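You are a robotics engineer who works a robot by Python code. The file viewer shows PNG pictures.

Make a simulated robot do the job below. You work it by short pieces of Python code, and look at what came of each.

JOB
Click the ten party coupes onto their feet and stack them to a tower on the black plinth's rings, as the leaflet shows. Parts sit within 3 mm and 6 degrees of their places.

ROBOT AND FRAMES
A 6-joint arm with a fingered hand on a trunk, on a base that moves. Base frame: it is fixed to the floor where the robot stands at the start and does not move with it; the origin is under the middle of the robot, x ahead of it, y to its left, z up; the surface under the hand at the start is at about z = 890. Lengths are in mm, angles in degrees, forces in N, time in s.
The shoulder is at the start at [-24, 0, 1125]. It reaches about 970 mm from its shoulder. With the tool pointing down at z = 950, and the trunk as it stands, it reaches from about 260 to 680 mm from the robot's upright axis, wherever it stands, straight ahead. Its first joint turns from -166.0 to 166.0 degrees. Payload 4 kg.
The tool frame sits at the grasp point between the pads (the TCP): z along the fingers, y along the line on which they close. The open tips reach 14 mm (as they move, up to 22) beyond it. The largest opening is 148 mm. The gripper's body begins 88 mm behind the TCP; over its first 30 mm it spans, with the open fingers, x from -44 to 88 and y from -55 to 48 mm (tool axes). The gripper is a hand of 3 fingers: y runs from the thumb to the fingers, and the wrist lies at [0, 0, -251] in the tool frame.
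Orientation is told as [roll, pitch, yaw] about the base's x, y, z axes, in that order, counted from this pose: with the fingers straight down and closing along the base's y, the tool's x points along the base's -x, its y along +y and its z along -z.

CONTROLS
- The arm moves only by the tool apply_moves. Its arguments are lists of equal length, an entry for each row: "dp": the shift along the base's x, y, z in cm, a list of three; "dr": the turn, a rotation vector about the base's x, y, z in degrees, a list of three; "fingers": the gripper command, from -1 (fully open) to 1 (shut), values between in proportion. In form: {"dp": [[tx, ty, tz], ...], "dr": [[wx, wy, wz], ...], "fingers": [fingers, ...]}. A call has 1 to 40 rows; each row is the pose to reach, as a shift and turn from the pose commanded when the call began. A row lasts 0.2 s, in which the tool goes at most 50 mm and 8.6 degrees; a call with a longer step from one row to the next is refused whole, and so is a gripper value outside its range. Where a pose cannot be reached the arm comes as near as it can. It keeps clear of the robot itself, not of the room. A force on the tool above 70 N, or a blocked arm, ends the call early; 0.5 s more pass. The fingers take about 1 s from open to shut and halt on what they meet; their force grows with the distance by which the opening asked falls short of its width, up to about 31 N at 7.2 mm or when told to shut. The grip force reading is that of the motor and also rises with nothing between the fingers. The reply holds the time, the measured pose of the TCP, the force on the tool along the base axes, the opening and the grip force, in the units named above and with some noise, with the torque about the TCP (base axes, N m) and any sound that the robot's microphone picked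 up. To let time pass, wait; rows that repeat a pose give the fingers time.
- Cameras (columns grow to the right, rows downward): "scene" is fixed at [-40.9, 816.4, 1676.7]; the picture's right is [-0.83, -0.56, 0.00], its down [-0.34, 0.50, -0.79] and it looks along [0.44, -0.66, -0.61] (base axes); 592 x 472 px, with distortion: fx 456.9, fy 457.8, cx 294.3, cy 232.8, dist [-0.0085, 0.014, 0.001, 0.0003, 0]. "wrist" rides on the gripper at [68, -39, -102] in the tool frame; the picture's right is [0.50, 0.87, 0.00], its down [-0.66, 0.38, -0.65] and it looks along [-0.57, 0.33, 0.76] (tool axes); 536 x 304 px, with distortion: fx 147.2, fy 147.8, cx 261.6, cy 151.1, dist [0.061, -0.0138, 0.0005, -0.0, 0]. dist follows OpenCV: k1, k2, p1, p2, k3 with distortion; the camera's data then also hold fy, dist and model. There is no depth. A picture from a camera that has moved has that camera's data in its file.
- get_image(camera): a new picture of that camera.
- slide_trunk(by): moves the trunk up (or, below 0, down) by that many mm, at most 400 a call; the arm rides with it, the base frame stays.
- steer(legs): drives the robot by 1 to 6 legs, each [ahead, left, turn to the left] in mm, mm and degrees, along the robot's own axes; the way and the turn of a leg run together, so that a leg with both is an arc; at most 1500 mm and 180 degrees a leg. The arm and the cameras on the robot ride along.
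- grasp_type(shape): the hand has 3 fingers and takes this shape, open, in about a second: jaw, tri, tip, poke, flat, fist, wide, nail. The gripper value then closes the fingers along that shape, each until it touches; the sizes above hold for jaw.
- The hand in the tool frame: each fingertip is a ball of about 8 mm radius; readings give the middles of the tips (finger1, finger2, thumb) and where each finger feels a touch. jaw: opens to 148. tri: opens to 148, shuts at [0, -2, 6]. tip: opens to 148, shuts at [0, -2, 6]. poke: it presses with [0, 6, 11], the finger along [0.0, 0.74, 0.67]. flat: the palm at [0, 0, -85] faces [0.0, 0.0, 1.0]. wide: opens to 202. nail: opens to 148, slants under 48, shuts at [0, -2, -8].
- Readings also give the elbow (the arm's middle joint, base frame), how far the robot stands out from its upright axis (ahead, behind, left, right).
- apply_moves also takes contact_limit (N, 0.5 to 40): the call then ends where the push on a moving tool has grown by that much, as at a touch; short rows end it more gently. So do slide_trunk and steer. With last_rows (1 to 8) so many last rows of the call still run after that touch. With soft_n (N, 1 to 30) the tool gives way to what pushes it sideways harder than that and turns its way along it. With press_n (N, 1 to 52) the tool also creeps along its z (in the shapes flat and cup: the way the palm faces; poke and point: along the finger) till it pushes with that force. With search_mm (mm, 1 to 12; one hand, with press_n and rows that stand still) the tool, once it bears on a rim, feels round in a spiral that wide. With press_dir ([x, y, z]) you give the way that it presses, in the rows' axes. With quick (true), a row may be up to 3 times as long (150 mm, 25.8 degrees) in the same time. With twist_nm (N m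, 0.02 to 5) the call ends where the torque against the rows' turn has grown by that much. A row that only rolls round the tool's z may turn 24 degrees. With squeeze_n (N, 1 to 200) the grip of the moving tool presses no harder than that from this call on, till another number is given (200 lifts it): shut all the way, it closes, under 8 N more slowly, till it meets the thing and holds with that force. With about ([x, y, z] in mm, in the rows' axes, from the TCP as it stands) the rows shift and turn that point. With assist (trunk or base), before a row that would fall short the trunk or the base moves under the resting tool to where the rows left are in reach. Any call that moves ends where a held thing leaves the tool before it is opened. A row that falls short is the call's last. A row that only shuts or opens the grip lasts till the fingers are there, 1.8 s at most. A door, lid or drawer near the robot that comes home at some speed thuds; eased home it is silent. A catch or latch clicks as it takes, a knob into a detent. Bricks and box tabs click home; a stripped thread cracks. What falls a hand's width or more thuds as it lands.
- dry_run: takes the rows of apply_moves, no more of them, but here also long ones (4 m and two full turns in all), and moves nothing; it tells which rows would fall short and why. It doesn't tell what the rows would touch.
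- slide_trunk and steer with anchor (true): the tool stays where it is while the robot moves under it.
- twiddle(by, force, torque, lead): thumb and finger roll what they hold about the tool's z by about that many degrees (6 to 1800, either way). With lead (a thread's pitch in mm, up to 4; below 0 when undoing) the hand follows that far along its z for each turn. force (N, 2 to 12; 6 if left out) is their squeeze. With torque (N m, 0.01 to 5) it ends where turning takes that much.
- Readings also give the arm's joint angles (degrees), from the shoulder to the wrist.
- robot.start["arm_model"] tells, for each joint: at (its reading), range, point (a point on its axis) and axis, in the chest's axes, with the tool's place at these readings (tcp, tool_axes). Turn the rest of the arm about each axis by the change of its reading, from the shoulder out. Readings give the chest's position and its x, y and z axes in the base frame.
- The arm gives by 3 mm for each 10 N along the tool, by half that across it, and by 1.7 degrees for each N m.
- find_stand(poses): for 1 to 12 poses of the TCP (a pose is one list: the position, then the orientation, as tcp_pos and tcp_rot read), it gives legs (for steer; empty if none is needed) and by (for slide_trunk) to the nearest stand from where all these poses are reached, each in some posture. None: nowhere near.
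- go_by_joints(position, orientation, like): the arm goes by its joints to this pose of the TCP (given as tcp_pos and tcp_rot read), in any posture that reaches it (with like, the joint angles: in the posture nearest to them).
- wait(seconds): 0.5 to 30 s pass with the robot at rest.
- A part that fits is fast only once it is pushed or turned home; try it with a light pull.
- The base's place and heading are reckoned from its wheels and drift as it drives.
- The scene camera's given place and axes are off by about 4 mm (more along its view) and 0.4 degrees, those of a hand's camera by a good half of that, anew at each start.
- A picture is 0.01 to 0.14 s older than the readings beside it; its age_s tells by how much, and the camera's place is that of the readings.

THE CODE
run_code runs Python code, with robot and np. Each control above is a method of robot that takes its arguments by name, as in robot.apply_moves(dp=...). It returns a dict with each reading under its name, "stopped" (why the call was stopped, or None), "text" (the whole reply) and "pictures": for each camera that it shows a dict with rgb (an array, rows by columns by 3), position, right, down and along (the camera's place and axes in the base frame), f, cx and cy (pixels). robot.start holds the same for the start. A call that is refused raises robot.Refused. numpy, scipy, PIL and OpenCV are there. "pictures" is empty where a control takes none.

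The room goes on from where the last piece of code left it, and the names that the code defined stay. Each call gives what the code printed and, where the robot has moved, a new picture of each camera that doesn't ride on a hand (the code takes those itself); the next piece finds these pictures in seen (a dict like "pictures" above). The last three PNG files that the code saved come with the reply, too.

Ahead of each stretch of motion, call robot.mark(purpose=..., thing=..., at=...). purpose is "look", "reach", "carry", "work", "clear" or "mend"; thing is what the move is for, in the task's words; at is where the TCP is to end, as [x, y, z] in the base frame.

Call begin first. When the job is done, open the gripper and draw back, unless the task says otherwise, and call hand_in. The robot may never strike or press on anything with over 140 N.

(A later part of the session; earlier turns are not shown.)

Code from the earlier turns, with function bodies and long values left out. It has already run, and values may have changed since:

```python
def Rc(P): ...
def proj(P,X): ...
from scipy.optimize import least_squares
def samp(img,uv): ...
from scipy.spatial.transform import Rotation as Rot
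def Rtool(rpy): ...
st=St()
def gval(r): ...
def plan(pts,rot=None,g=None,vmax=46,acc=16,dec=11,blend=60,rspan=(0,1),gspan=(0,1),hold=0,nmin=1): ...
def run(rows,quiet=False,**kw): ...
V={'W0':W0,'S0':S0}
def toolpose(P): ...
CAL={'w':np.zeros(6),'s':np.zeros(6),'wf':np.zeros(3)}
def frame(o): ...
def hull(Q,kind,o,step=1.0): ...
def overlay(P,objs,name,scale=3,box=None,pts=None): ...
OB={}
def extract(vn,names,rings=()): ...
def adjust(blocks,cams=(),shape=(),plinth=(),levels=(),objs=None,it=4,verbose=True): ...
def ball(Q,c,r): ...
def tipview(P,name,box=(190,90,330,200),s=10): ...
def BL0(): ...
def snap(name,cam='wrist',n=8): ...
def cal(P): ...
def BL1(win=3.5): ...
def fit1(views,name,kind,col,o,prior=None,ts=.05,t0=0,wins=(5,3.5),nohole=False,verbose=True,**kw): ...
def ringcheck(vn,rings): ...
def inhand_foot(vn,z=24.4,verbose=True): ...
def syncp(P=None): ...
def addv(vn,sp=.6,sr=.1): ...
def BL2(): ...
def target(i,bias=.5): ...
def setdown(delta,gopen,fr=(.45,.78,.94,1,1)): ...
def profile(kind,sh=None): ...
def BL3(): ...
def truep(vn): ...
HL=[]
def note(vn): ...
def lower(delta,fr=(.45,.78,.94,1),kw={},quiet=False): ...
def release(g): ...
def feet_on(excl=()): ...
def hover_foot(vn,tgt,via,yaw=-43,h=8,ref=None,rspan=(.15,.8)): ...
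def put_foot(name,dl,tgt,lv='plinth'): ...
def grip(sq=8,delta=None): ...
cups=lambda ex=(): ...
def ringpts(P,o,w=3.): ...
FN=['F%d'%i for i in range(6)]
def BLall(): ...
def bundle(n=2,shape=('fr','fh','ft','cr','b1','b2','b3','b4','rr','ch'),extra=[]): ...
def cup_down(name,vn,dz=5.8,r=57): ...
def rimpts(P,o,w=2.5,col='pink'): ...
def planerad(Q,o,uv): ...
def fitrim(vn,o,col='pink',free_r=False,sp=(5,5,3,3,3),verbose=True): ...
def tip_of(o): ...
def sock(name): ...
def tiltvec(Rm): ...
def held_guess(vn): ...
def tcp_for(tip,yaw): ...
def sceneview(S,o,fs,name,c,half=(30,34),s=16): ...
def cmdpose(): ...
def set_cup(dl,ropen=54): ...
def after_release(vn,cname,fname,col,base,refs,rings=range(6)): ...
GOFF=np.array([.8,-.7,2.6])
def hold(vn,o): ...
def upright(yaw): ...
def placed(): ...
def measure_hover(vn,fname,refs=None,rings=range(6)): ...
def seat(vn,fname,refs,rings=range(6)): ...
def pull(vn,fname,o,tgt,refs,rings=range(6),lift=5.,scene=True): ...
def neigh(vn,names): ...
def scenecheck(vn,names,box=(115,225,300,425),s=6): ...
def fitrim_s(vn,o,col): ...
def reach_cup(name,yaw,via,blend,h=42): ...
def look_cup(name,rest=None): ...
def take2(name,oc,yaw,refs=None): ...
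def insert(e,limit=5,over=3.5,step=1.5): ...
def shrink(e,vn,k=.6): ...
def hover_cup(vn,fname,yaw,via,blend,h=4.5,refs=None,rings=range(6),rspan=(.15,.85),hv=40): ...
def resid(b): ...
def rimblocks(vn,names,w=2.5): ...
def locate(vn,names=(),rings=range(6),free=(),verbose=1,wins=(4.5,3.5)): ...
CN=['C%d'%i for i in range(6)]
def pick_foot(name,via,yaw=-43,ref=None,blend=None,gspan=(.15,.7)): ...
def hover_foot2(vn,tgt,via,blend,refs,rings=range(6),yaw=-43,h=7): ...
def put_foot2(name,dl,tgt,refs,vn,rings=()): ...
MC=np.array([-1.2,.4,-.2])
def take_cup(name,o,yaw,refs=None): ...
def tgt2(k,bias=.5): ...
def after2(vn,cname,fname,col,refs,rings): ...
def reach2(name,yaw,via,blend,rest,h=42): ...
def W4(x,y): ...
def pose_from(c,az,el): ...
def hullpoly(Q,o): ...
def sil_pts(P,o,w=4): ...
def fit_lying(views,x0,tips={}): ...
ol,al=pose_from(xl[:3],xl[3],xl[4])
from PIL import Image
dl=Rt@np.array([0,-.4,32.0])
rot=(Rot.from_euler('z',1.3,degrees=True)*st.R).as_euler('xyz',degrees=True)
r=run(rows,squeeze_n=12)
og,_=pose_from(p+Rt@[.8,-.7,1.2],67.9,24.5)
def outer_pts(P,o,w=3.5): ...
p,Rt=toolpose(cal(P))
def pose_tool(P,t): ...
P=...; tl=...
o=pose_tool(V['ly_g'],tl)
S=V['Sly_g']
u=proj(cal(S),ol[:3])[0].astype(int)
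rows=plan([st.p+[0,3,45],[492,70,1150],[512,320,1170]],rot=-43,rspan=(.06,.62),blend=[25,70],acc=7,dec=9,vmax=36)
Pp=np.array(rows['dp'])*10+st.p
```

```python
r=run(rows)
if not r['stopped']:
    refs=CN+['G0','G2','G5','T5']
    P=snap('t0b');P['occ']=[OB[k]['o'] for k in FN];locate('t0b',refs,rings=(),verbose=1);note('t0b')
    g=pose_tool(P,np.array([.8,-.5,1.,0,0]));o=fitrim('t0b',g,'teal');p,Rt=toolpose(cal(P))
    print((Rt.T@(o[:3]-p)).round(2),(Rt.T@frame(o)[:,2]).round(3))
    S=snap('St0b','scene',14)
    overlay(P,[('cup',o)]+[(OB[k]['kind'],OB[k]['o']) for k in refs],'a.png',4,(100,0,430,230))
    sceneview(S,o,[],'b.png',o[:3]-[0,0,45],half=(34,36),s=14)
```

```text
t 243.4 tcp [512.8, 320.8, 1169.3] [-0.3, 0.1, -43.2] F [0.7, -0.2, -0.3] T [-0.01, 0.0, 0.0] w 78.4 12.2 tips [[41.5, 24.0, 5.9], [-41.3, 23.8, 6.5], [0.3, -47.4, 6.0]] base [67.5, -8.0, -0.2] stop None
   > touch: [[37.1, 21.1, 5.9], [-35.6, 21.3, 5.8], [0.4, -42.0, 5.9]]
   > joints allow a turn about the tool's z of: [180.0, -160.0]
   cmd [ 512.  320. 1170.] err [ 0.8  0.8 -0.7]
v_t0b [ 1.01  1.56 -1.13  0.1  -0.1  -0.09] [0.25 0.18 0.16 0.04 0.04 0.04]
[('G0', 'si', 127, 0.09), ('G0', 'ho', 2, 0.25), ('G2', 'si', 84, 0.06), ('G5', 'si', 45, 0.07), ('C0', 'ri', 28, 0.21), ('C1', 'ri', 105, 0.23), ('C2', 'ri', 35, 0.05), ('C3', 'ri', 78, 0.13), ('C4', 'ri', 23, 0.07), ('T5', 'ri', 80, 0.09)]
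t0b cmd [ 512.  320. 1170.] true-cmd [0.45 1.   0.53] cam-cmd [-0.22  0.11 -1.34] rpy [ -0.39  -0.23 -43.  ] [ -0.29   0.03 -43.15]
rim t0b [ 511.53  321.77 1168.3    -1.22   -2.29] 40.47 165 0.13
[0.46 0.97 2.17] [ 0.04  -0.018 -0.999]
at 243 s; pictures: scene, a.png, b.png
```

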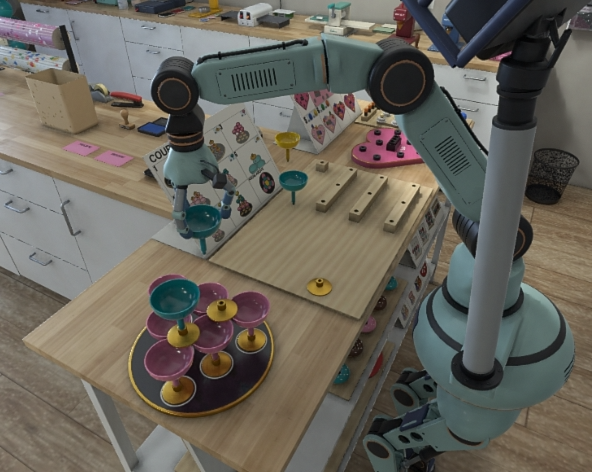

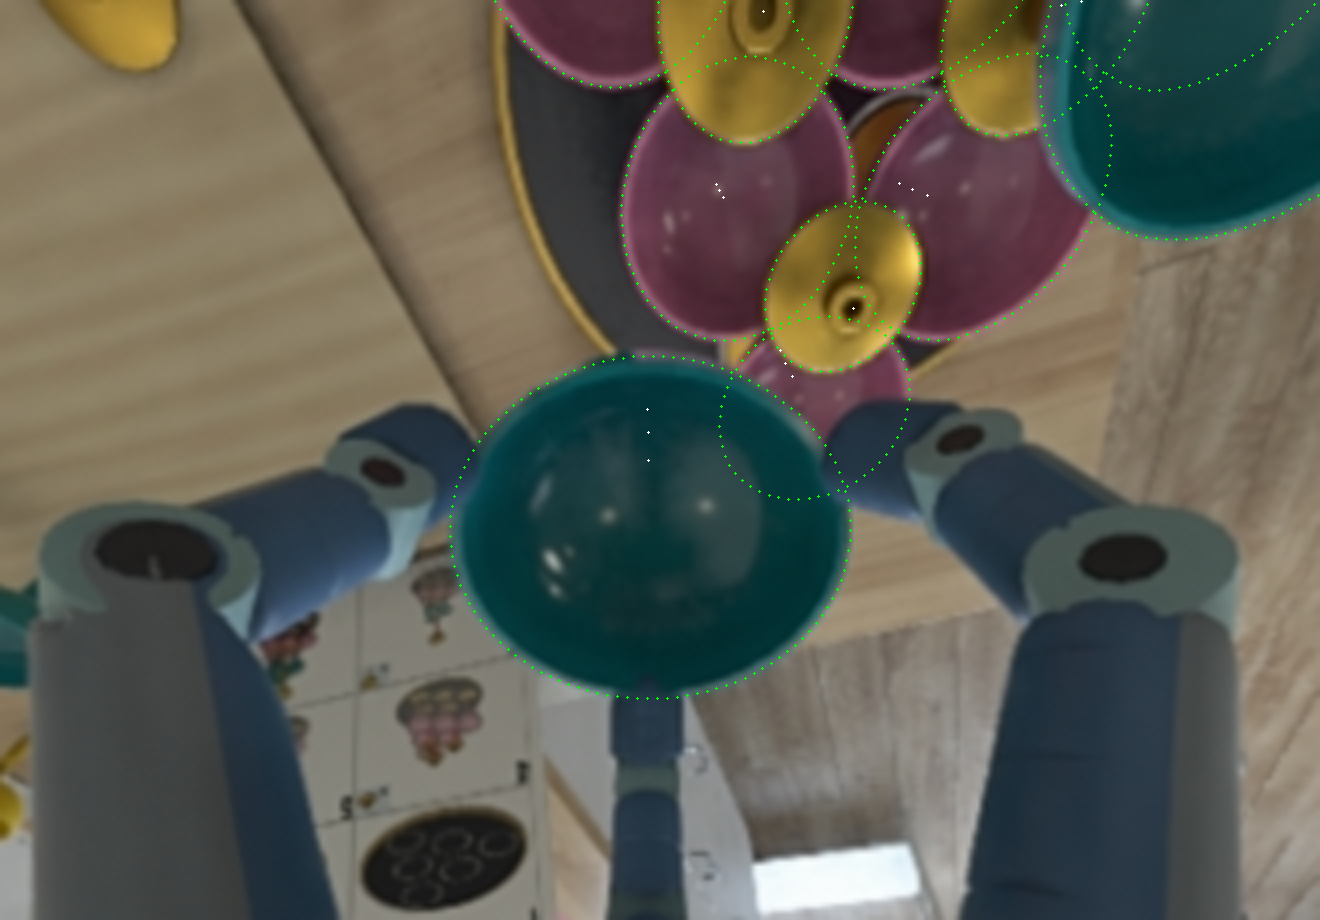

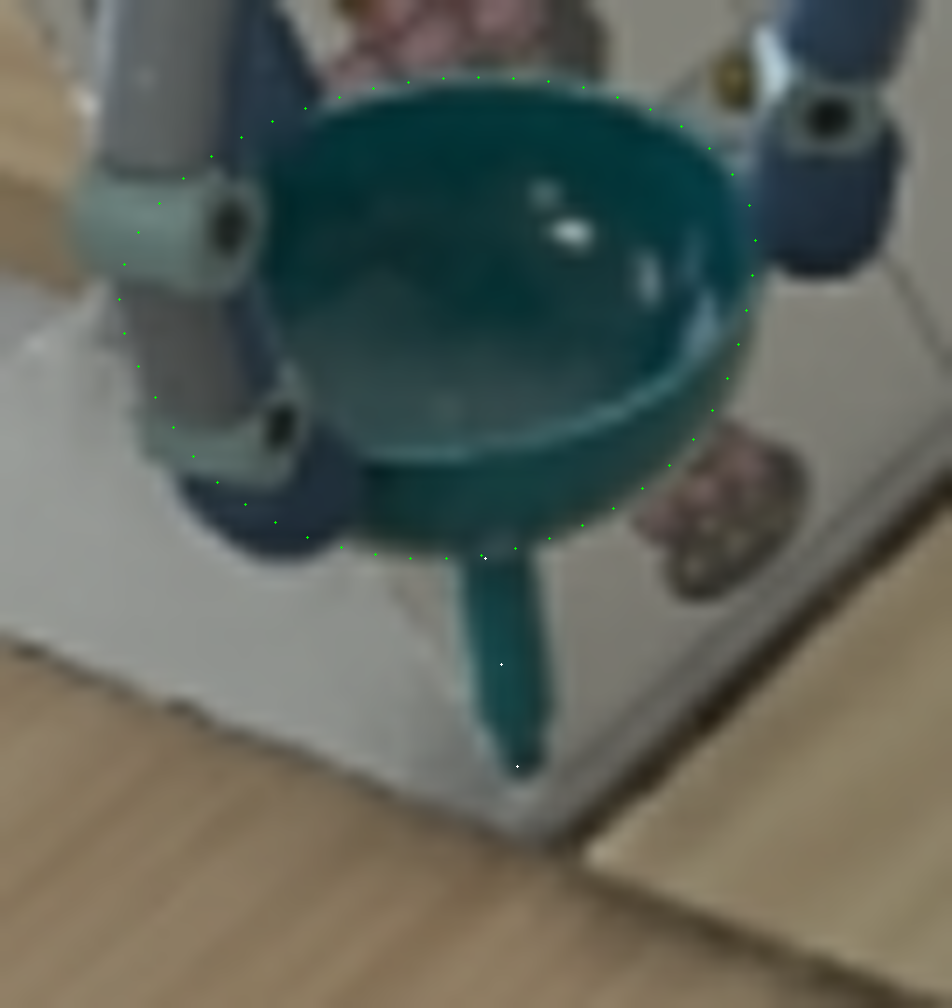

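```python
hold('t0b',o);H0=(st.hp.copy(),st.hz.copy(),st.htip.copy(),st.hzn.copy())
f=fit1(['t0b'],'tmp','foot','gold',OB['G0']['o'],prior=(3,3,.2),ts=.1);OB.pop('tmp');print('G0 now',f,OB['G0']['o'])
refs=CN+['G2','G5','T5']
e=hover_cup('t0c','G0',-55,[],[22],refs=refs,rings=(),hv=42,rspan=(.05,.7))
print(st.hp,st.hz,H0[:2])
```

```text
tmp [ 515.16  399.13 1005.22    0.02   -0.01] [0.12 0.12 0.19 0.1  0.1 ] [('t0b', 's', 127, 0.08), ('t0b', 'h', 2, 0.07)]
G0 now [ 515.16380124  399.13289718 1005.22277659    0.02384501   -0.00533495] [ 514.93271912  399.24074259 1005.2           0.            0.        ]
t 245.6 tcp [516.5, 398.0, 1126.9] [-1.2, 2.6, -55.3] F [0.4, 0.1, 0.7] T [0.01, -0.02, -0.02] w 78.4 12.5 tips [[41.5, 24.0, 5.9], [-41.3, 23.8, 6.5], [0.3, -47.4, 6.0]] base [67.5, -8.0, -0.2] stop None
   > touch: [[36.4, 21.1, 6.1], [-35.7, 21.3, 7.1], [-0.2, -41.1, 6.1]]
   > joints allow a turn about the tool's z of: [160.0, -180.0]
   cmd [ 516.5  398.3 1126.7] err [-0.  -0.3  0.2]
v_t0c [ 0.57  0.07 -1.22  0.04 -0.09 -0.07] [0.14 0.14 0.16 0.05 0.05 0.04]
[('G2', 'si', 160, 0.1), ('G2', 'ho', 2, 0.04), ('C1', 'ri', 64, 0.14), ('C2', 'ri', 68, 0.06), ('C3', 'ri', 26, 0.05), ('T5', 'ri', 62, 0.1)]
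t0c cmd [ 516.5  398.3 1126.7] true-cmd [0.1  0.75 1.06] cam-cmd [ 0.49 -0.06  0.05] rpy [ -1.18   2.24 -55.2 ] [ -1.13   2.56 -55.34]
rim t0c [ 516.06  399.85 1125.41    0.12   -0.36] 40.47 165 0.127
tip-socket [1.71 0.8  5.42] [0.86 0.6  5.64]
[0.26798005 0.9864454  2.39034346] [ 0.04099654 -0.02700854 -0.99879418] (array([0.46484309, 0.97396359, 2.17000031]), array([ 0.03963489, -0.01842986, -0.99904425]))
at 246 s; pictures: scene, a.png, b.png
```

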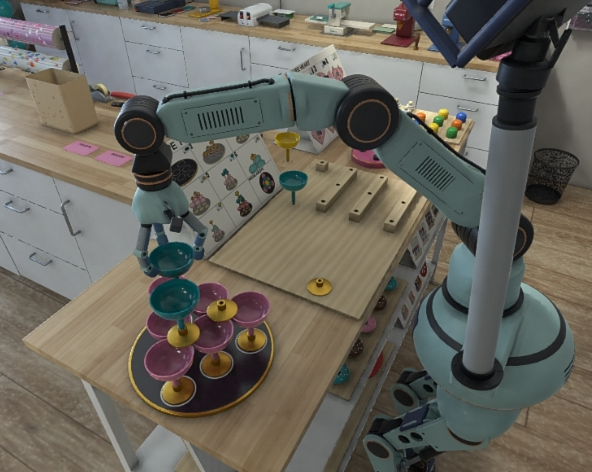

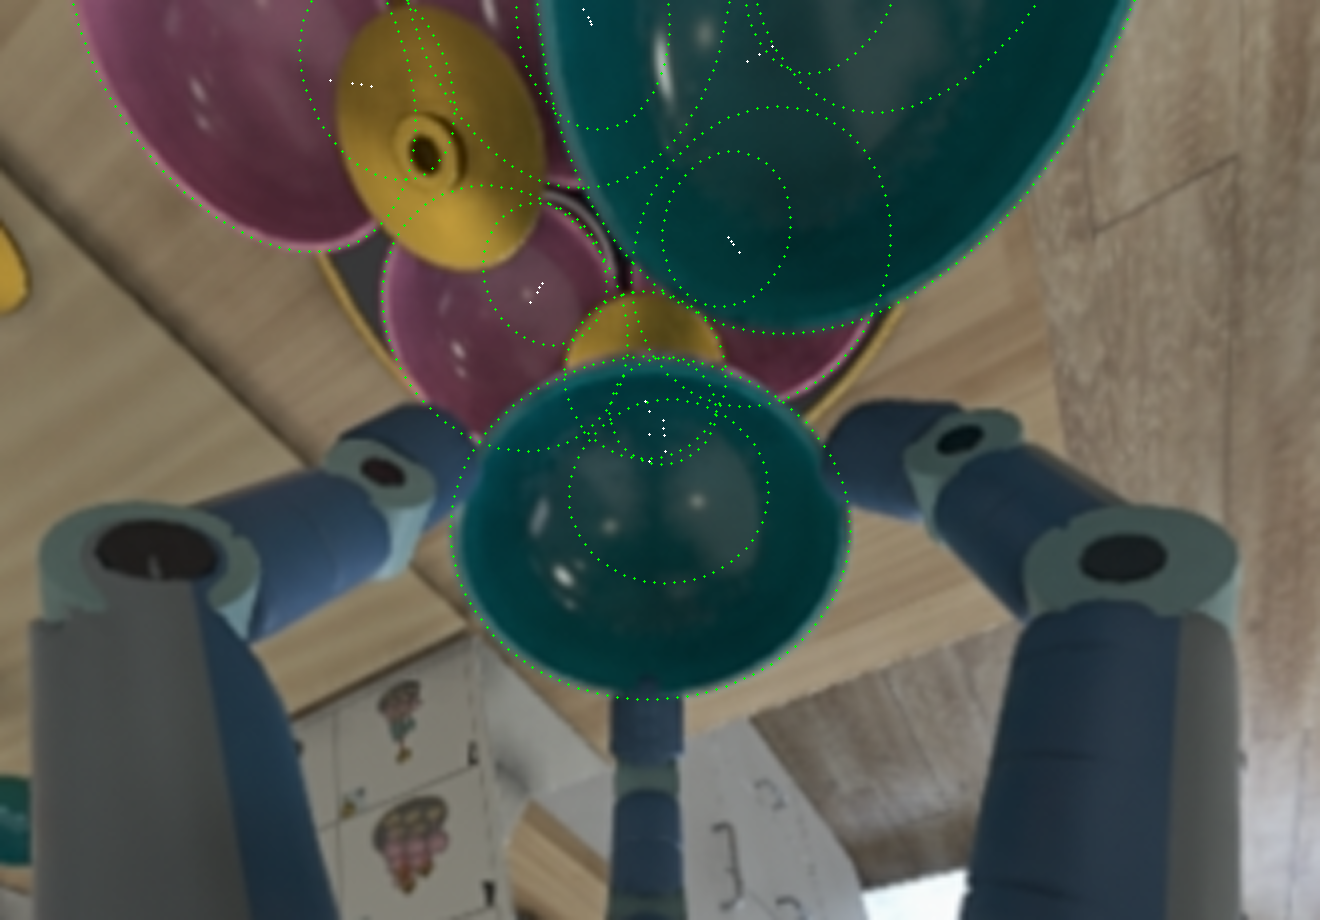

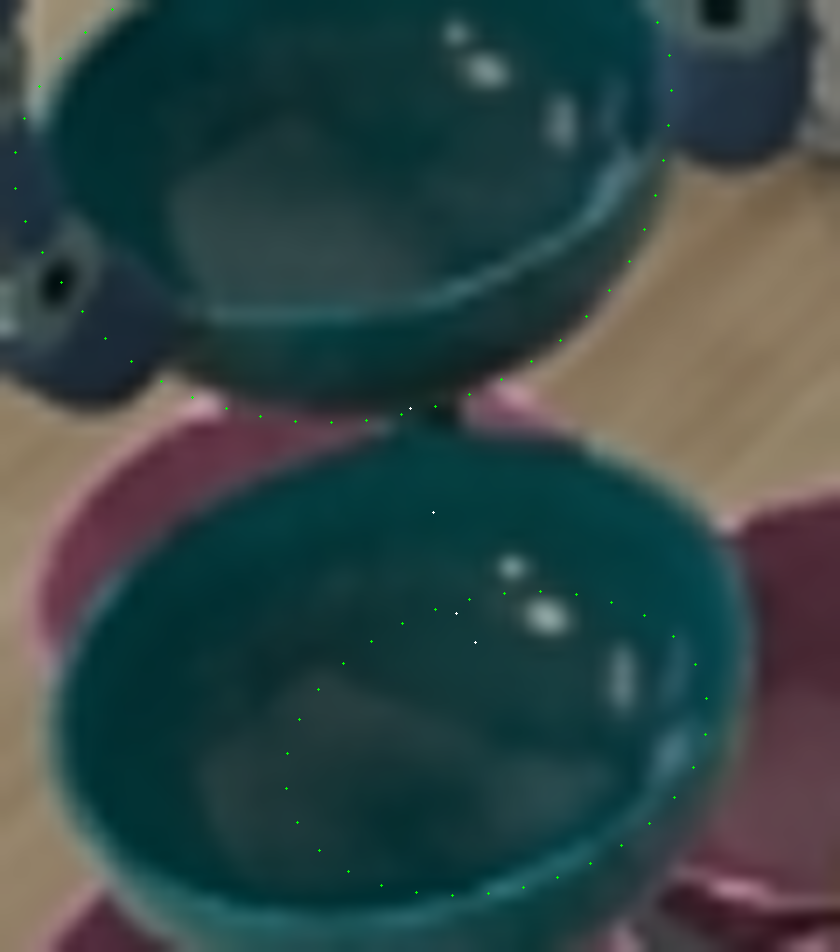

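```python
for vn,c,t,cam,rd in HL[-34:]:
    print(vn.ljust(8),c.round(0),'true-cmd',(t-c).round(2),'cam-cmd',(cam-c).round(2),'true-cam',(t-cam).round(2))
```

```text
c5a      [ 437.  510. 1023.] true-cmd [-1.94  0.2   0.13] cam-cmd [-2.71 -0.73 -0.66] true-cam [0.77 0.94 0.78]
c5b      [ 439.  510. 1017.] true-cmd [-0.1  -0.02  0.43] cam-cmd [-0.73 -0.47 -0.34] true-cam [0.63 0.45 0.77]
c5c      [ 437.  510. 1019.] true-cmd [-0.87  0.52 -0.48] cam-cmd [-1.32  0.23 -2.12] true-cam [0.45 0.29 1.64]
c5d      [ 437.  510. 1006.] true-cmd [-0.06  0.26  1.19] cam-cmd [-0.51  0.28  0.78] true-cam [ 0.44 -0.02  0.41]
c5e      [ 437.  510. 1011.] true-cmd [-0.25  1.03  0.36] cam-cmd [-0.49  0.92 -0.33] true-cam [0.24 0.11 0.69]
c5f      [ 437.  509. 1006.] true-cmd [0.1  0.32 0.9 ] cam-cmd [-0.5   0.89 -0.43] true-cam [ 0.6  -0.57  1.33]
p_m3_h   [ 434. -387. 1036.] true-cmd [-1.65 -0.47  0.04] cam-cmd [-1.6  -0.14 -0.12] true-cam [-0.05 -0.33  0.16]
p_m3_g   [ 436. -388.  997.] true-cmd [-0.4  -0.62 -1.31] cam-cmd [ 0.54 -1.19 -0.73] true-cam [-0.94  0.58 -0.57]
c2a      [ 394.  335. 1020.] true-cmd [-0.15 -0.23  0.95] cam-cmd [ 0.51 -0.48 -0.73] true-cam [-0.66  0.25  1.67]
c2b      [ 393.  335. 1005.] true-cmd [-0.43  0.12  2.62] cam-cmd [-0.38 -0.57  0.96] true-cam [-0.05  0.69  1.66]
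c2c      [ 394.  336. 1010.] true-cmd [-1.09 -0.27 -0.1 ] cam-cmd [-1.61 -0.11 -1.01] true-cam [ 0.52 -0.16  0.9 ]
c2d      [ 394.  335. 1005.] true-cmd [-0.3  -0.24 -0.13] cam-cmd [ 0.82  0.76 -0.4 ] true-cam [-1.12 -0.99  0.27]
fd_g     [526.  31. 925.] true-cmd [-1.28  0.36 -1.01] cam-cmd [-0.16 -1.1  -0.48] true-cam [-1.12  1.47 -0.53]
g0a      [ 516.  399. 1036.] true-cmd [-0.93  0.11 -0.84] cam-cmd [-0.42  0.04 -1.43] true-cam [-0.51  0.07  0.59]
g0b      [ 516.  398. 1030.] true-cmd [-1.12  0.61  0.23] cam-cmd [-0.25  0.44  0.84] true-cam [-0.87  0.17 -0.61]
fc_g     [426.  30. 925.] true-cmd [ 0.34  0.44 -1.57] cam-cmd [ 0.12 -0.58 -0.14] true-cam [ 0.22  1.02 -1.43]
g5a      [ 451.  460. 1036.] true-cmd [-1.09  1.2   0.52] cam-cmd [-1.77  0.66 -0.88] true-cam [0.68 0.54 1.4 ]
g5b      [ 451.  458. 1031.] true-cmd [-0.49 -0.47  0.54] cam-cmd [-0.83 -0.08 -1.07] true-cam [ 0.34 -0.39  1.61]
fb_g     [338.  22. 925.] true-cmd [-0.73  2.03 -1.51] cam-cmd [-0.71  0.75 -0.91] true-cam [-0.02  1.28 -0.59]
g2a      [ 430.  374. 1036.] true-cmd [-0.54  0.14  0.78] cam-cmd [-0.24 -1.04  0.43] true-cam [-0.3   1.18  0.35]
g2b      [ 430.  372. 1029.] true-cmd [-0.18 -0.05  0.94] cam-cmd [-1.82 -0.32  0.43] true-cam [1.64 0.27 0.51]
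t_r_h    [ 310. -187. 1036.] true-cmd [-1.44  1.16 -1.32] cam-cmd [-1.58  0.03 -0.18] true-cam [ 0.13  1.13 -1.14]
t_r_g    [ 313. -188.  997.] true-cmd [-1.64  0.26 -0.41] cam-cmd [-0.92 -1.01  0.55] true-cam [-0.73  1.27 -0.96]
t5a      [ 452.  458. 1127.] true-cmd [-1.39  0.77  0.65] cam-cmd [-1.57  1.17 -0.61] true-cam [ 0.17 -0.4   1.26]
t5b      [ 452.  459. 1111.] true-cmd [-0.58  0.1   0.3 ] cam-cmd [-0.28 -0.54 -0.44] true-cam [-0.3   0.65  0.73]
t5c      [ 451.  462. 1116.] true-cmd [-0.5  -0.53  0.28] cam-cmd [-0.56 -1.76  0.38] true-cam [ 0.06  1.23 -0.11]
t5d      [ 451.  463. 1111.] true-cmd [-1.09 -0.7   0.46] cam-cmd [-0.95 -0.34 -0.88] true-cam [-0.14 -0.36  1.34]
t_m_h    [ 426. -283. 1036.] true-cmd [ 0.14  0.09 -1.71] cam-cmd [ 0.26 -0.52 -0.89] true-cam [-0.13  0.61 -0.82]
t_m_g    [ 426. -283.  997.] true-cmd [ 1.13  0.2  -0.68] cam-cmd [ 0.35  1.26 -0.63] true-cam [ 0.78 -1.06 -0.04]
t0a      [ 517.  400. 1127.] true-cmd [ -56.46 -454.26    9.21] cam-cmd [ -56.46 -454.26    9.21] true-cam [0. 0. 0.]
ly_h     [495.  27. 957.] true-cmd [ 1.02 -0.27 -0.77] cam-cmd [ 1.02 -0.27 -0.77] true-cam [0. 0. 0.]
ly_g     [484.  -0. 944.] true-cmd [ 1.   -0.3   0.02] cam-cmd [ 1.   -0.3   0.02] true-cam [0. 0. 0.]
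t0b      [ 512.  320. 1170.] true-cmd [0.45 1.   0.53] cam-cmd [-0.22  0.11 -1.34] true-cam [0.67 0.89 1.87]
t0c      [ 517.  398. 1127.] true-cmd [0.1  0.75 1.06] cam-cmd [ 0.49 -0.06  0.05] true-cam [-0.39  0.81  1.01]
at 246 s; pictures: none, as the robot has not moved
```

```python
r=insert(np.array([1.0,.5,5.5]),limit=3.5,step=1.2,over=3)
print([l for l in r['text'].split('\n') if 'heard' in l or 'stopped' in l])
o,e=seat('t0d','G0',refs,())
overlay(V['t0d'],[('cup',o)]+[(OB[k]['kind'],OB[k]['o']) for k in refs+['G0']],'a.png',4,(100,0,430,230))
```

```text
t 249.4 tcp [516.2, 398.5, 1111.3] [-1.1, 2.5, -55.3] F [0.1, 0.4, 1.8] T [-0.01, -0.05, 0.02] w 78.2 12.0 tips [[41.2, 23.8, 6.1], [-40.3, 22.4, 5.5], [0.3, -47.4, 6.0]] base [67.5, -8.0, -0.2] stop stopped in row 16: the force on the tool changed by as much as was asked; the commanded pose now lies on the row's line, as far along as the tool got
   > touch: [[37.2, 21.7, 5.8], [-36.7, 20.9, 5.8], [0.1, -41.8, 5.7]]
   > joints allow a turn about the tool's z of: [160.0, -180.0]
   > heard: snap
   > stopped in row 16: the force on the tool changed by as much as was asked; the commanded pose now lies on the row's line, as far along as the tool got
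   cmd [ 515.5  397.8 1107.8] err [0.7 0.7 3.5]
cmd z now 1110.1999999999998
['heard: snap', "stopped in row 16: the force on the tool changed by as much as was asked; the commanded pose now lies on the row's line, as far along as the tool got"]
t0d cmd [ 515.5  397.8 1110.2] true-cmd [-0.59  1.39  0.86] cam-cmd [ 0.34  0.86 -0.21] rpy [ -1.14   2.2  -55.18] [ -1.     2.67 -55.23]
rim t0d [ 514.44  399.46 1109.03   -0.05   -0.18] 40.47 166 0.116
seat tip-socket [ -0.2    0.15 -10.96]
at 249 s; pictures: scene, a.png
```

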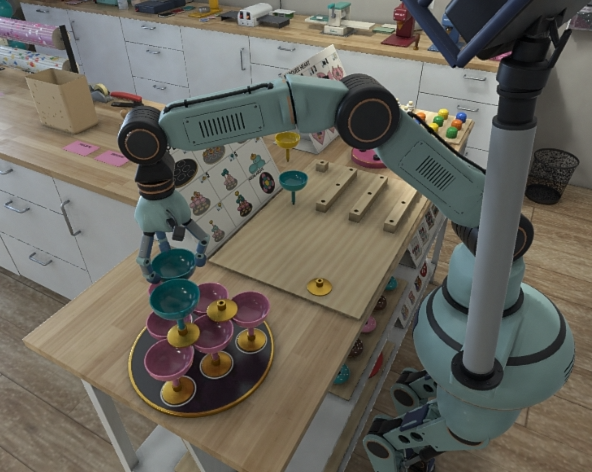

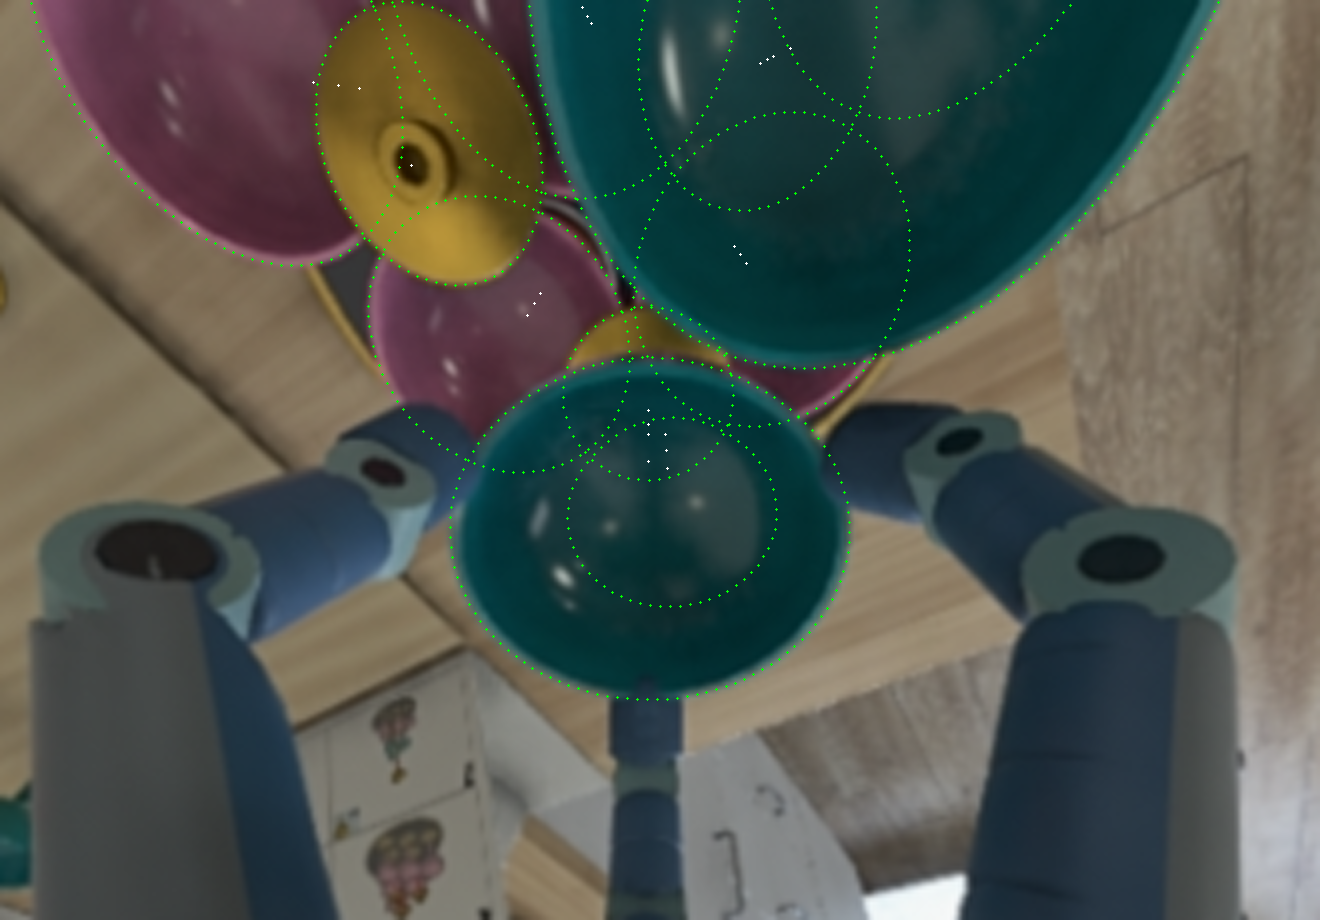

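```python
f0=fit1(['t0d'],'tmp','foot','gold',OB['G0']['o'],prior=(1,1,5),ts=.3,nohole=True);OB.pop('tmp')
tg=tgt2('G0');print(tg)
dl,f,g=pull('t0e','G0',o,tg,refs,rings=(),lift=6.,scene=False)
def gold_area(P,box=(235,70,290,96)):
    c=P['rgbf'][box[1]:box[3],box[0]:box[2]];return np.clip(((c[...,0]+c[...,1])/2-c[...,2]-10)/40,0,1)
A,B=gold_area(V['t0d']),gold_area(V['t0e']);print(A.sum(),B.sum(),gold_area(V['t0c']).sum())
ims=[np.clip(V[k]['rgbf'][65:100,230:295],0,255).astype('uint8') for k in ('t0c','t0d','t0e')]
Image.fromarray(np.vstack(ims)).resize((65*10,105*10),Image.BICUBIC).save('b.png')
```

```text
tmp [ 515.57  398.55 1001.71    0.     -0.02] [0.47 0.36 2.7  0.3  0.3 ] [('t0d', 's', 29, 0.14)]
[ 516.27619513  398.39542609 1005.1       ]
t 250.2 tcp [518.7, 397.6, 1115.2] [-1.1, 2.5, -55.3] F [0.5, -0.6, -0.8] T [0.01, -0.01, 0.03] w 78.2 12.3 tips [[41.2, 23.8, 6.1], [-40.3, 22.4, 5.5], [0.3, -47.4, 6.0]] base [67.5, -8.0, -0.2] stop None
   > touch: [[36.4, 22.2, 6.7], [-37.2, 21.2, 5.8], [-0.4, -41.9, 6.3]]
   > joints allow a turn about the tool's z of: [160.0, -180.0]
   cmd [ 517.1  396.8 1116.2] err [ 1.6  0.8 -1. ]
t0e cmd [ 517.1  396.8 1116.2] true-cmd [-0.45  1.62  0.05] cam-cmd [-1.54  0.65 -1.41] rpy [ -1.17   2.25 -55.21] [ -1.11   2.6  -55.31]
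rim t0e [ 516.17  398.97 1113.96    0.1    -0.14] 40.47 166 0.115
tmp [ 515.93  399.91 1011.27    0.1    -0.14] [0.42 0.22 2.41 0.3  0.3 ] [('t0e', 's', 48, 0.14)]
foot-target [-0.34  1.51  6.17] model [0.15 0.77 4.26]
286.90936 367.33752 470.45624
at 250 s; pictures: scene, a.png, b.png
```

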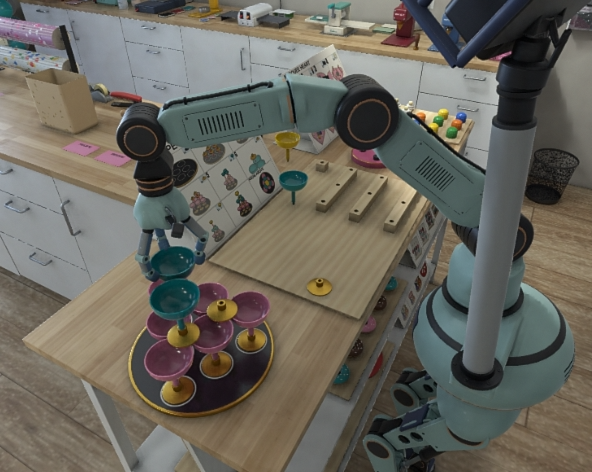

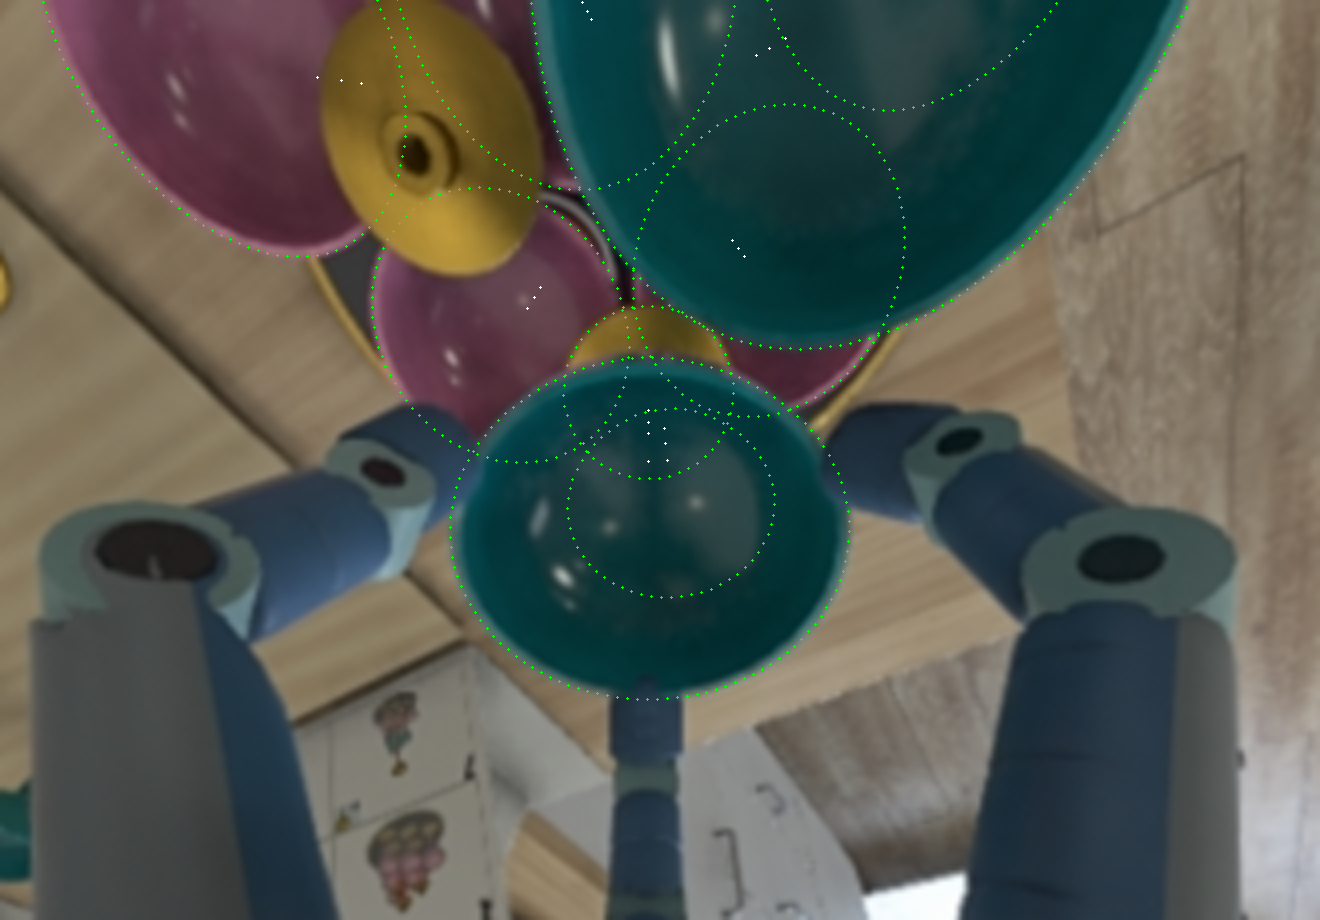

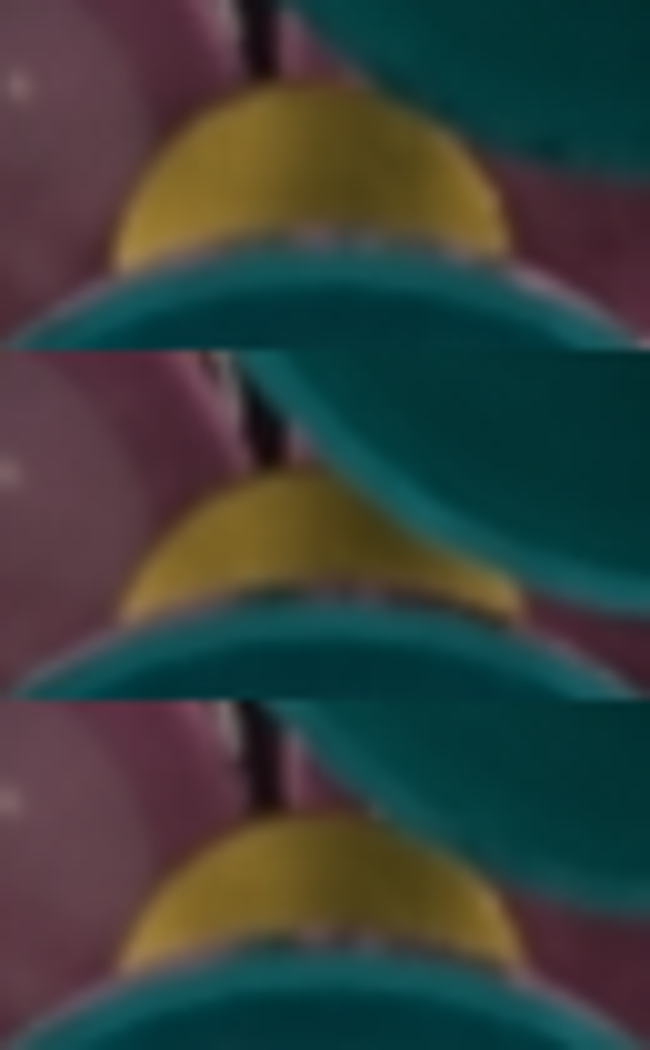

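```python
r=set_cup([-.1,-.5,-4.7],54)
after2('t0f','T0','G0','teal',refs,())
neigh('t0f',['T5','C1','C2'])
```

```text
t 251.6 tcp [518.0, 397.7, 1112.3] [-1.1, 2.5, -55.3] F [-0.2, 0.4, -0.3] T [0.01, -0.01, -0.01] w 92.3 0.1 tips [[47.0, 26.5, 6.2], [-46.8, 26.7, 6.2], [0.3, -53.7, 5.4]] base [67.5, -8.0, -0.2] stop None
   > joints allow a turn about the tool's z of: [160.0, -180.0]
   cmd [ 517.   396.3 1111.5] err [1.  1.4 0.8]
t0f cmd [ 517.   396.3 1111.5] true-cmd [0.45 1.39 1.36] cam-cmd [0.33 0.87 0.39] rpy [ -1.18   2.22 -55.23] [ -1.13   2.58 -55.34]
rim t0f [ 515.79  398.68 1109.03   -0.18   -0.29] 40.47 180 0.103
tmp [ 516.    398.54 1108.79   -0.01   -0.08] [0.1  0.1  0.19 0.18 0.18] [('t0f', 's', 283, 0.19)]
tmp [ 516.25  399.02 1005.11   -0.      0.  ] [0.11 0.14 0.2  0.1  0.1 ] [('t0f', 's', 42, 0.08)]
rim err [ -0.     0.16 104.23] outline err [  0.21   0.02 103.99] foot err [0.46 0.51 0.31]
T5 moved [-0.06 -0.02  0.09]
C1 moved [-0.02 -0.08 -0.24]
C2 moved [0.   0.02 0.04]
at 252 s; pictures: scene, a.png
```

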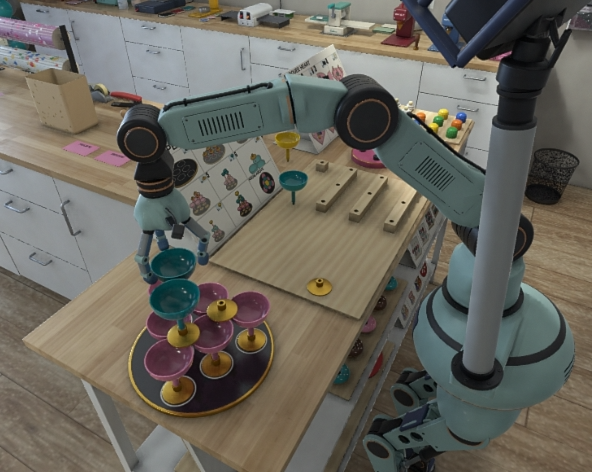

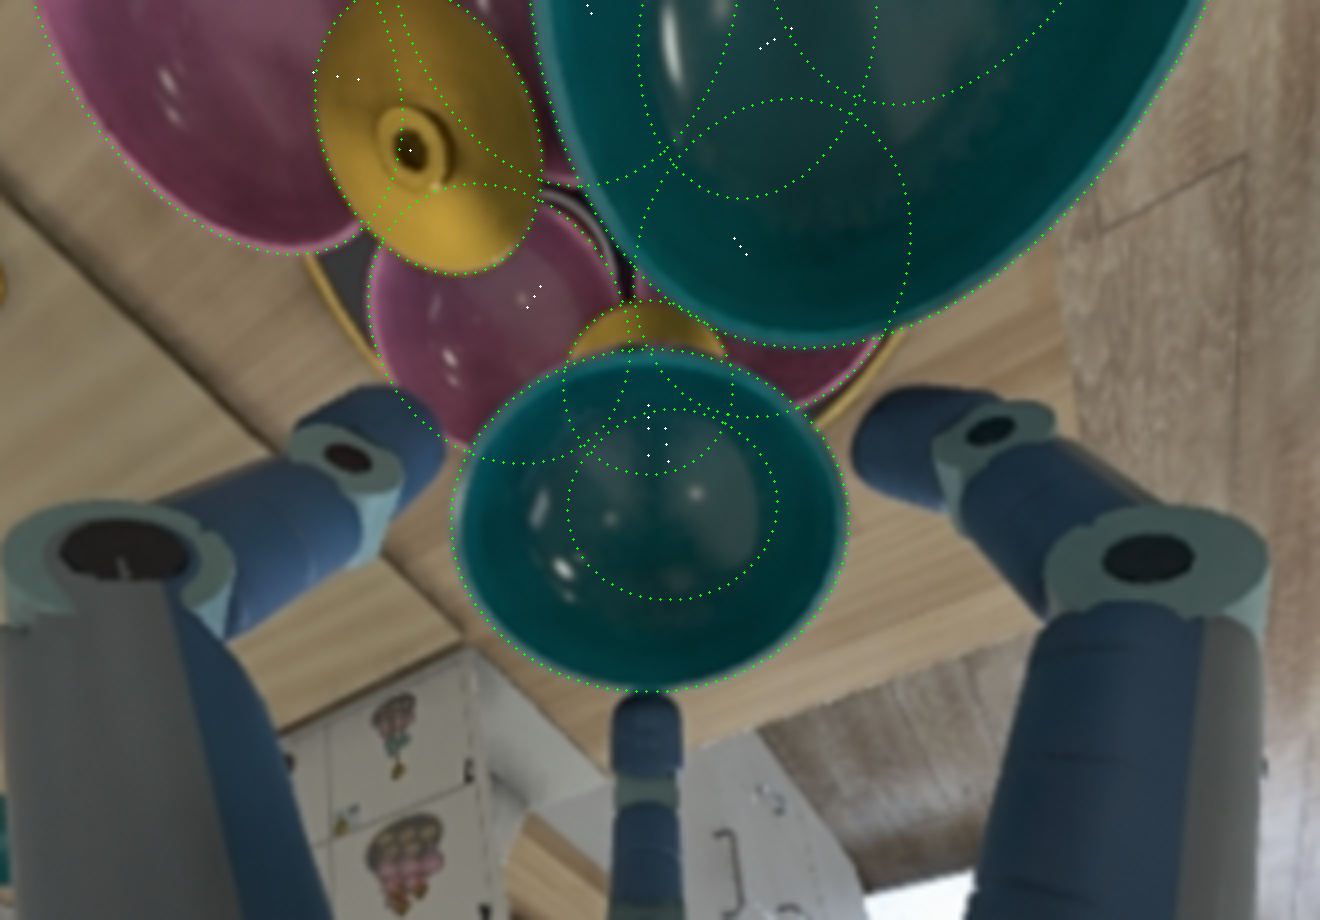

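```python
def locate(vn,names=(),rings=range(6),free=(),verbose=1,wins=(4.5,3.5)):
    if 'v_'+vn not in CAL: addv(vn,.8,.1)
    rn=[k for k in names if k[0] in 'CT' and OB[k]['kind']=='cup'];names=[k for k in names if k not in rn]
    for w in wins:
        bl=extract(vn,list(names)+list(free),rings,w)+rimblocks(vn,rn,w-1)
        if not bl: return truep(vn)
        adjust(bl,['v_'+vn],objs=[k for k in free if any(b[1]==k for b in bl)],it=3,verbose=verbose*(w==wins[-1]))
    if verbose: print([(b[1],b[2][:2],len(b[3]),round(float(np.median(np.abs(resid(b)))),2)) for b in bl])
    return truep(vn)
print(MC,cups())
robot.mark(purpose='clear',thing='teal coupe',at=(st.p+[0,0,60]).round(0).tolist())
oc=reach2('t_l',-43,[st.p+[-.6,.6,62],[560,150,1165],[606,-125,1100]],[22,120,50],[])
print(oc)
```

```text
[-1.2  0.4 -0.2] ['t_l', 'yel', 'C0', 'C1', 'C3', 'C4', 'C5', 'C2', 'T5', 'T0']
t 255.8 tcp [608.2, -140.5, 1035.4] [0.1, 0.1, -43.0] F [-0.4, 0.2, 0.3] T [0.01, 0.04, 0.05] w 106.8 0.0 tips [[53.3, 31.2, 5.4], [-52.7, 31.1, 6.0], [-0.3, -61.8, 5.7]] base [67.5, -8.0, -0.2] stop None
   > joints allow a turn about the tool's z of: [230.0, -110.0]
   cmd [ 608.6 -141.6 1036. ] err [-0.4  1.1 -0.6]
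t_l_h cmd [ 608.6 -141.6 1036. ] true-cmd [-0.65  1.02  1.43] cam-cmd [-0.65  1.02  1.43] rpy [  0.18  -0.06 -42.84] [  0.12   0.23 -42.98]
rim t_l_h [ 606.59 -141.13  995.11   -0.16    0.25] 40.47 178 0.106
tmp [ 606.73 -141.07  995.02    0.01   -0.12] [0.12 0.1  0.3  0.26 0.27] [('t_l_h', 's', 236, 0.09)]
map [ 607.43 -141.21  993.78   -0.37    0.37]
[ 606.6582358  -141.10110459  995.06801852   -0.07567404    0.06210222]
at 256 s; pictures: scene, a.png
```

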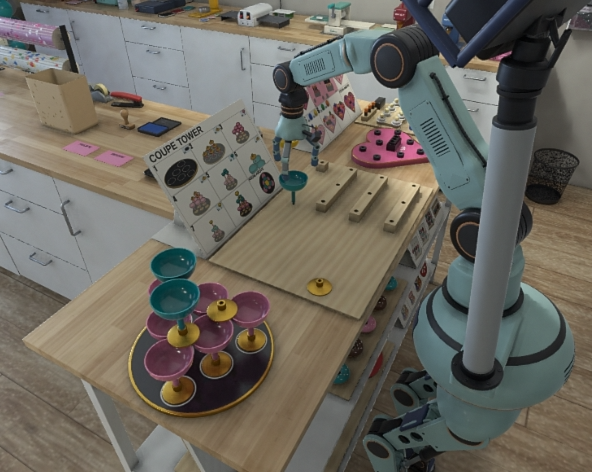

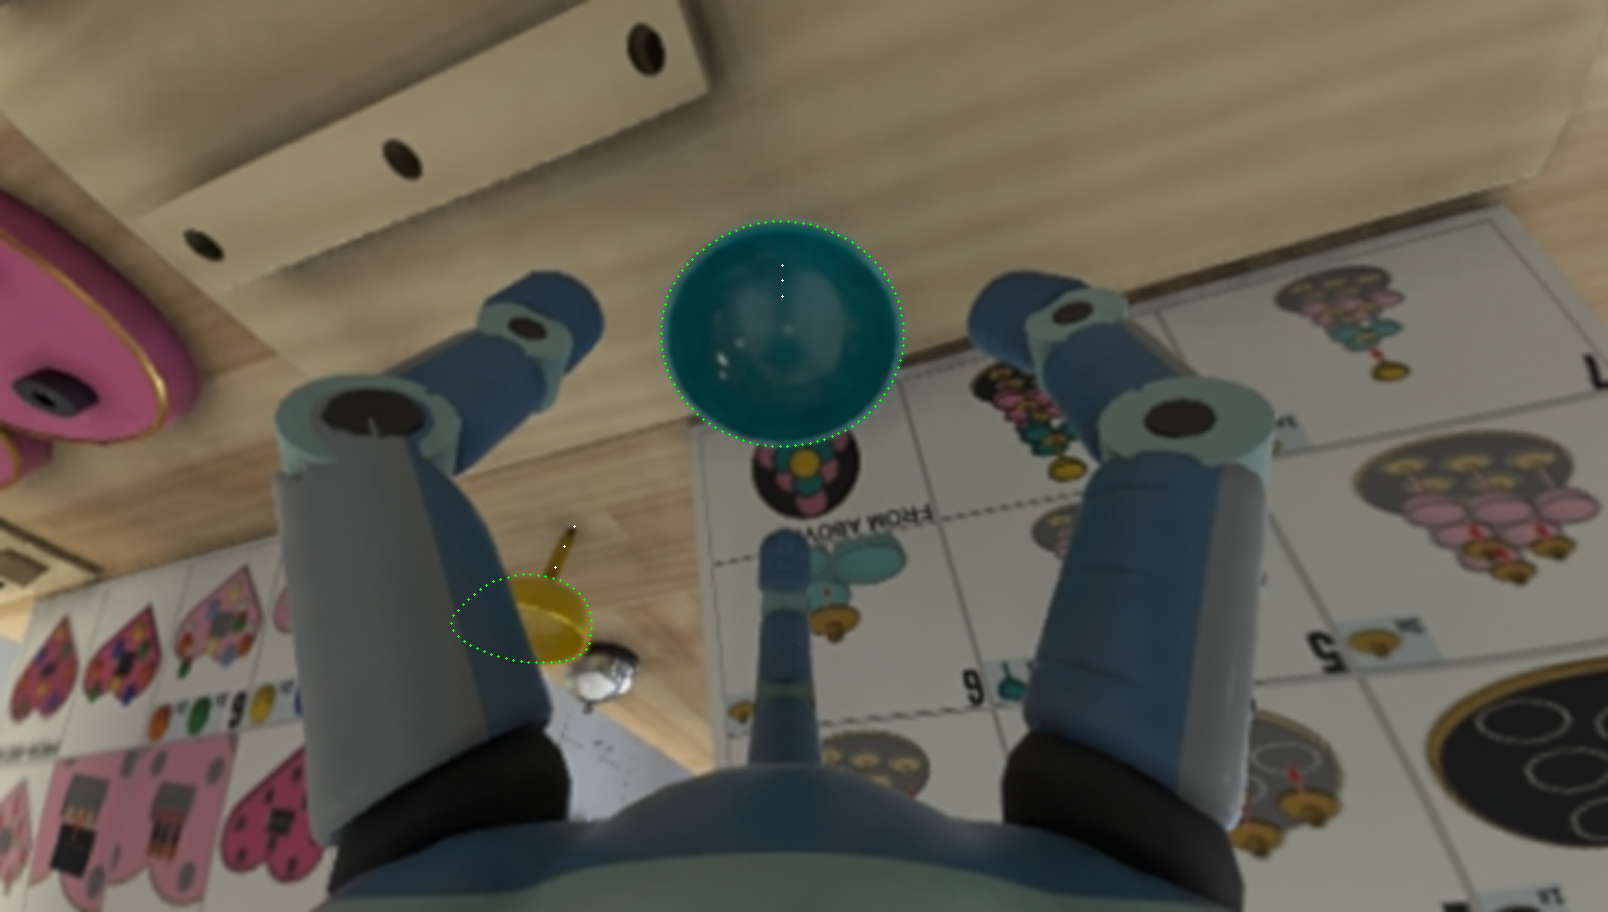

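```python
P=V['t_l_h'];CAL['v_t_l_h'][:3]+=Rc(P)@np.array([0,0,-1.25]);oc[2]-=1.25;note('t_l_h')
GOFF[:]=[.6,-.2,1.0]
take2('t_l',oc,-43,[])
print(st.hp,st.hz,st.htip)
overlay(V['t_l_g'],[('cup',held_guess('t_l_g'))],'a.png',4,(100,0,430,230))
```

```text
t_l_h cmd [ 608.6 -141.6 1036. ] true-cmd [-0.65  1.02  0.18] cam-cmd [-0.65  1.02  1.43] rpy [  0.18  -0.06 -42.84] [  0.12   0.23 -42.98]
dl [ -0.47  -0.46 -41.15]
t 258.6 tcp [607.9, -141.0, 995.4] [0.1, 0.1, -43.0] F [0.8, 1.4, 0.2] T [0.03, 0.03, 0.0] w 78.6 11.5 tips [[41.6, 23.8, 6.1], [-40.6, 24.2, 6.0], [-0.4, -46.9, 6.1]] base [67.5, -8.0, -0.2] stop None
   > mean force: [0.02, 0.18, -0.18]
   > touch: [[36.0, 22.2, 5.4], [-36.3, 20.9, 6.3], [0.4, -42.0, 6.2]]
   > joints allow a turn about the tool's z of: [230.0, -110.0]
   cmd [ 608.2 -142.1  994.8] err [-0.3  1.1  0.6]
t_l_g cmd [ 608.2 -142.1  994.8] true-cmd [0.56 0.01 1.92] cam-cmd [0.56 0.01 1.92] rpy [  0.17  -0.27 -42.92] [  0.11   0.02 -43.06]
rim t_l_g [ 605.9  -142.51  997.75    2.86    0.68] 40.47 144 0.245
rim-tcp [-2.82 -0.45  1.  ] tip moved [-1.87  3.23  4.05] htip [ 5.7   0.2  92.09]
tmp [ 609.29 -141.48  995.07    0.1     0.75] [0.17 0.13 0.28 0.36 0.47] [('t_l_g', 's', 247, 0.25)]
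held as [ 607.6  -142.    995.07    0.55    0.58]
[0.17110405 0.01942064 1.75237525] [-0.01865294  0.00282542 -0.99982203] [ 2.12753361 -0.88551782 94.87354336]
at 259 s; pictures: scene, a.png
```

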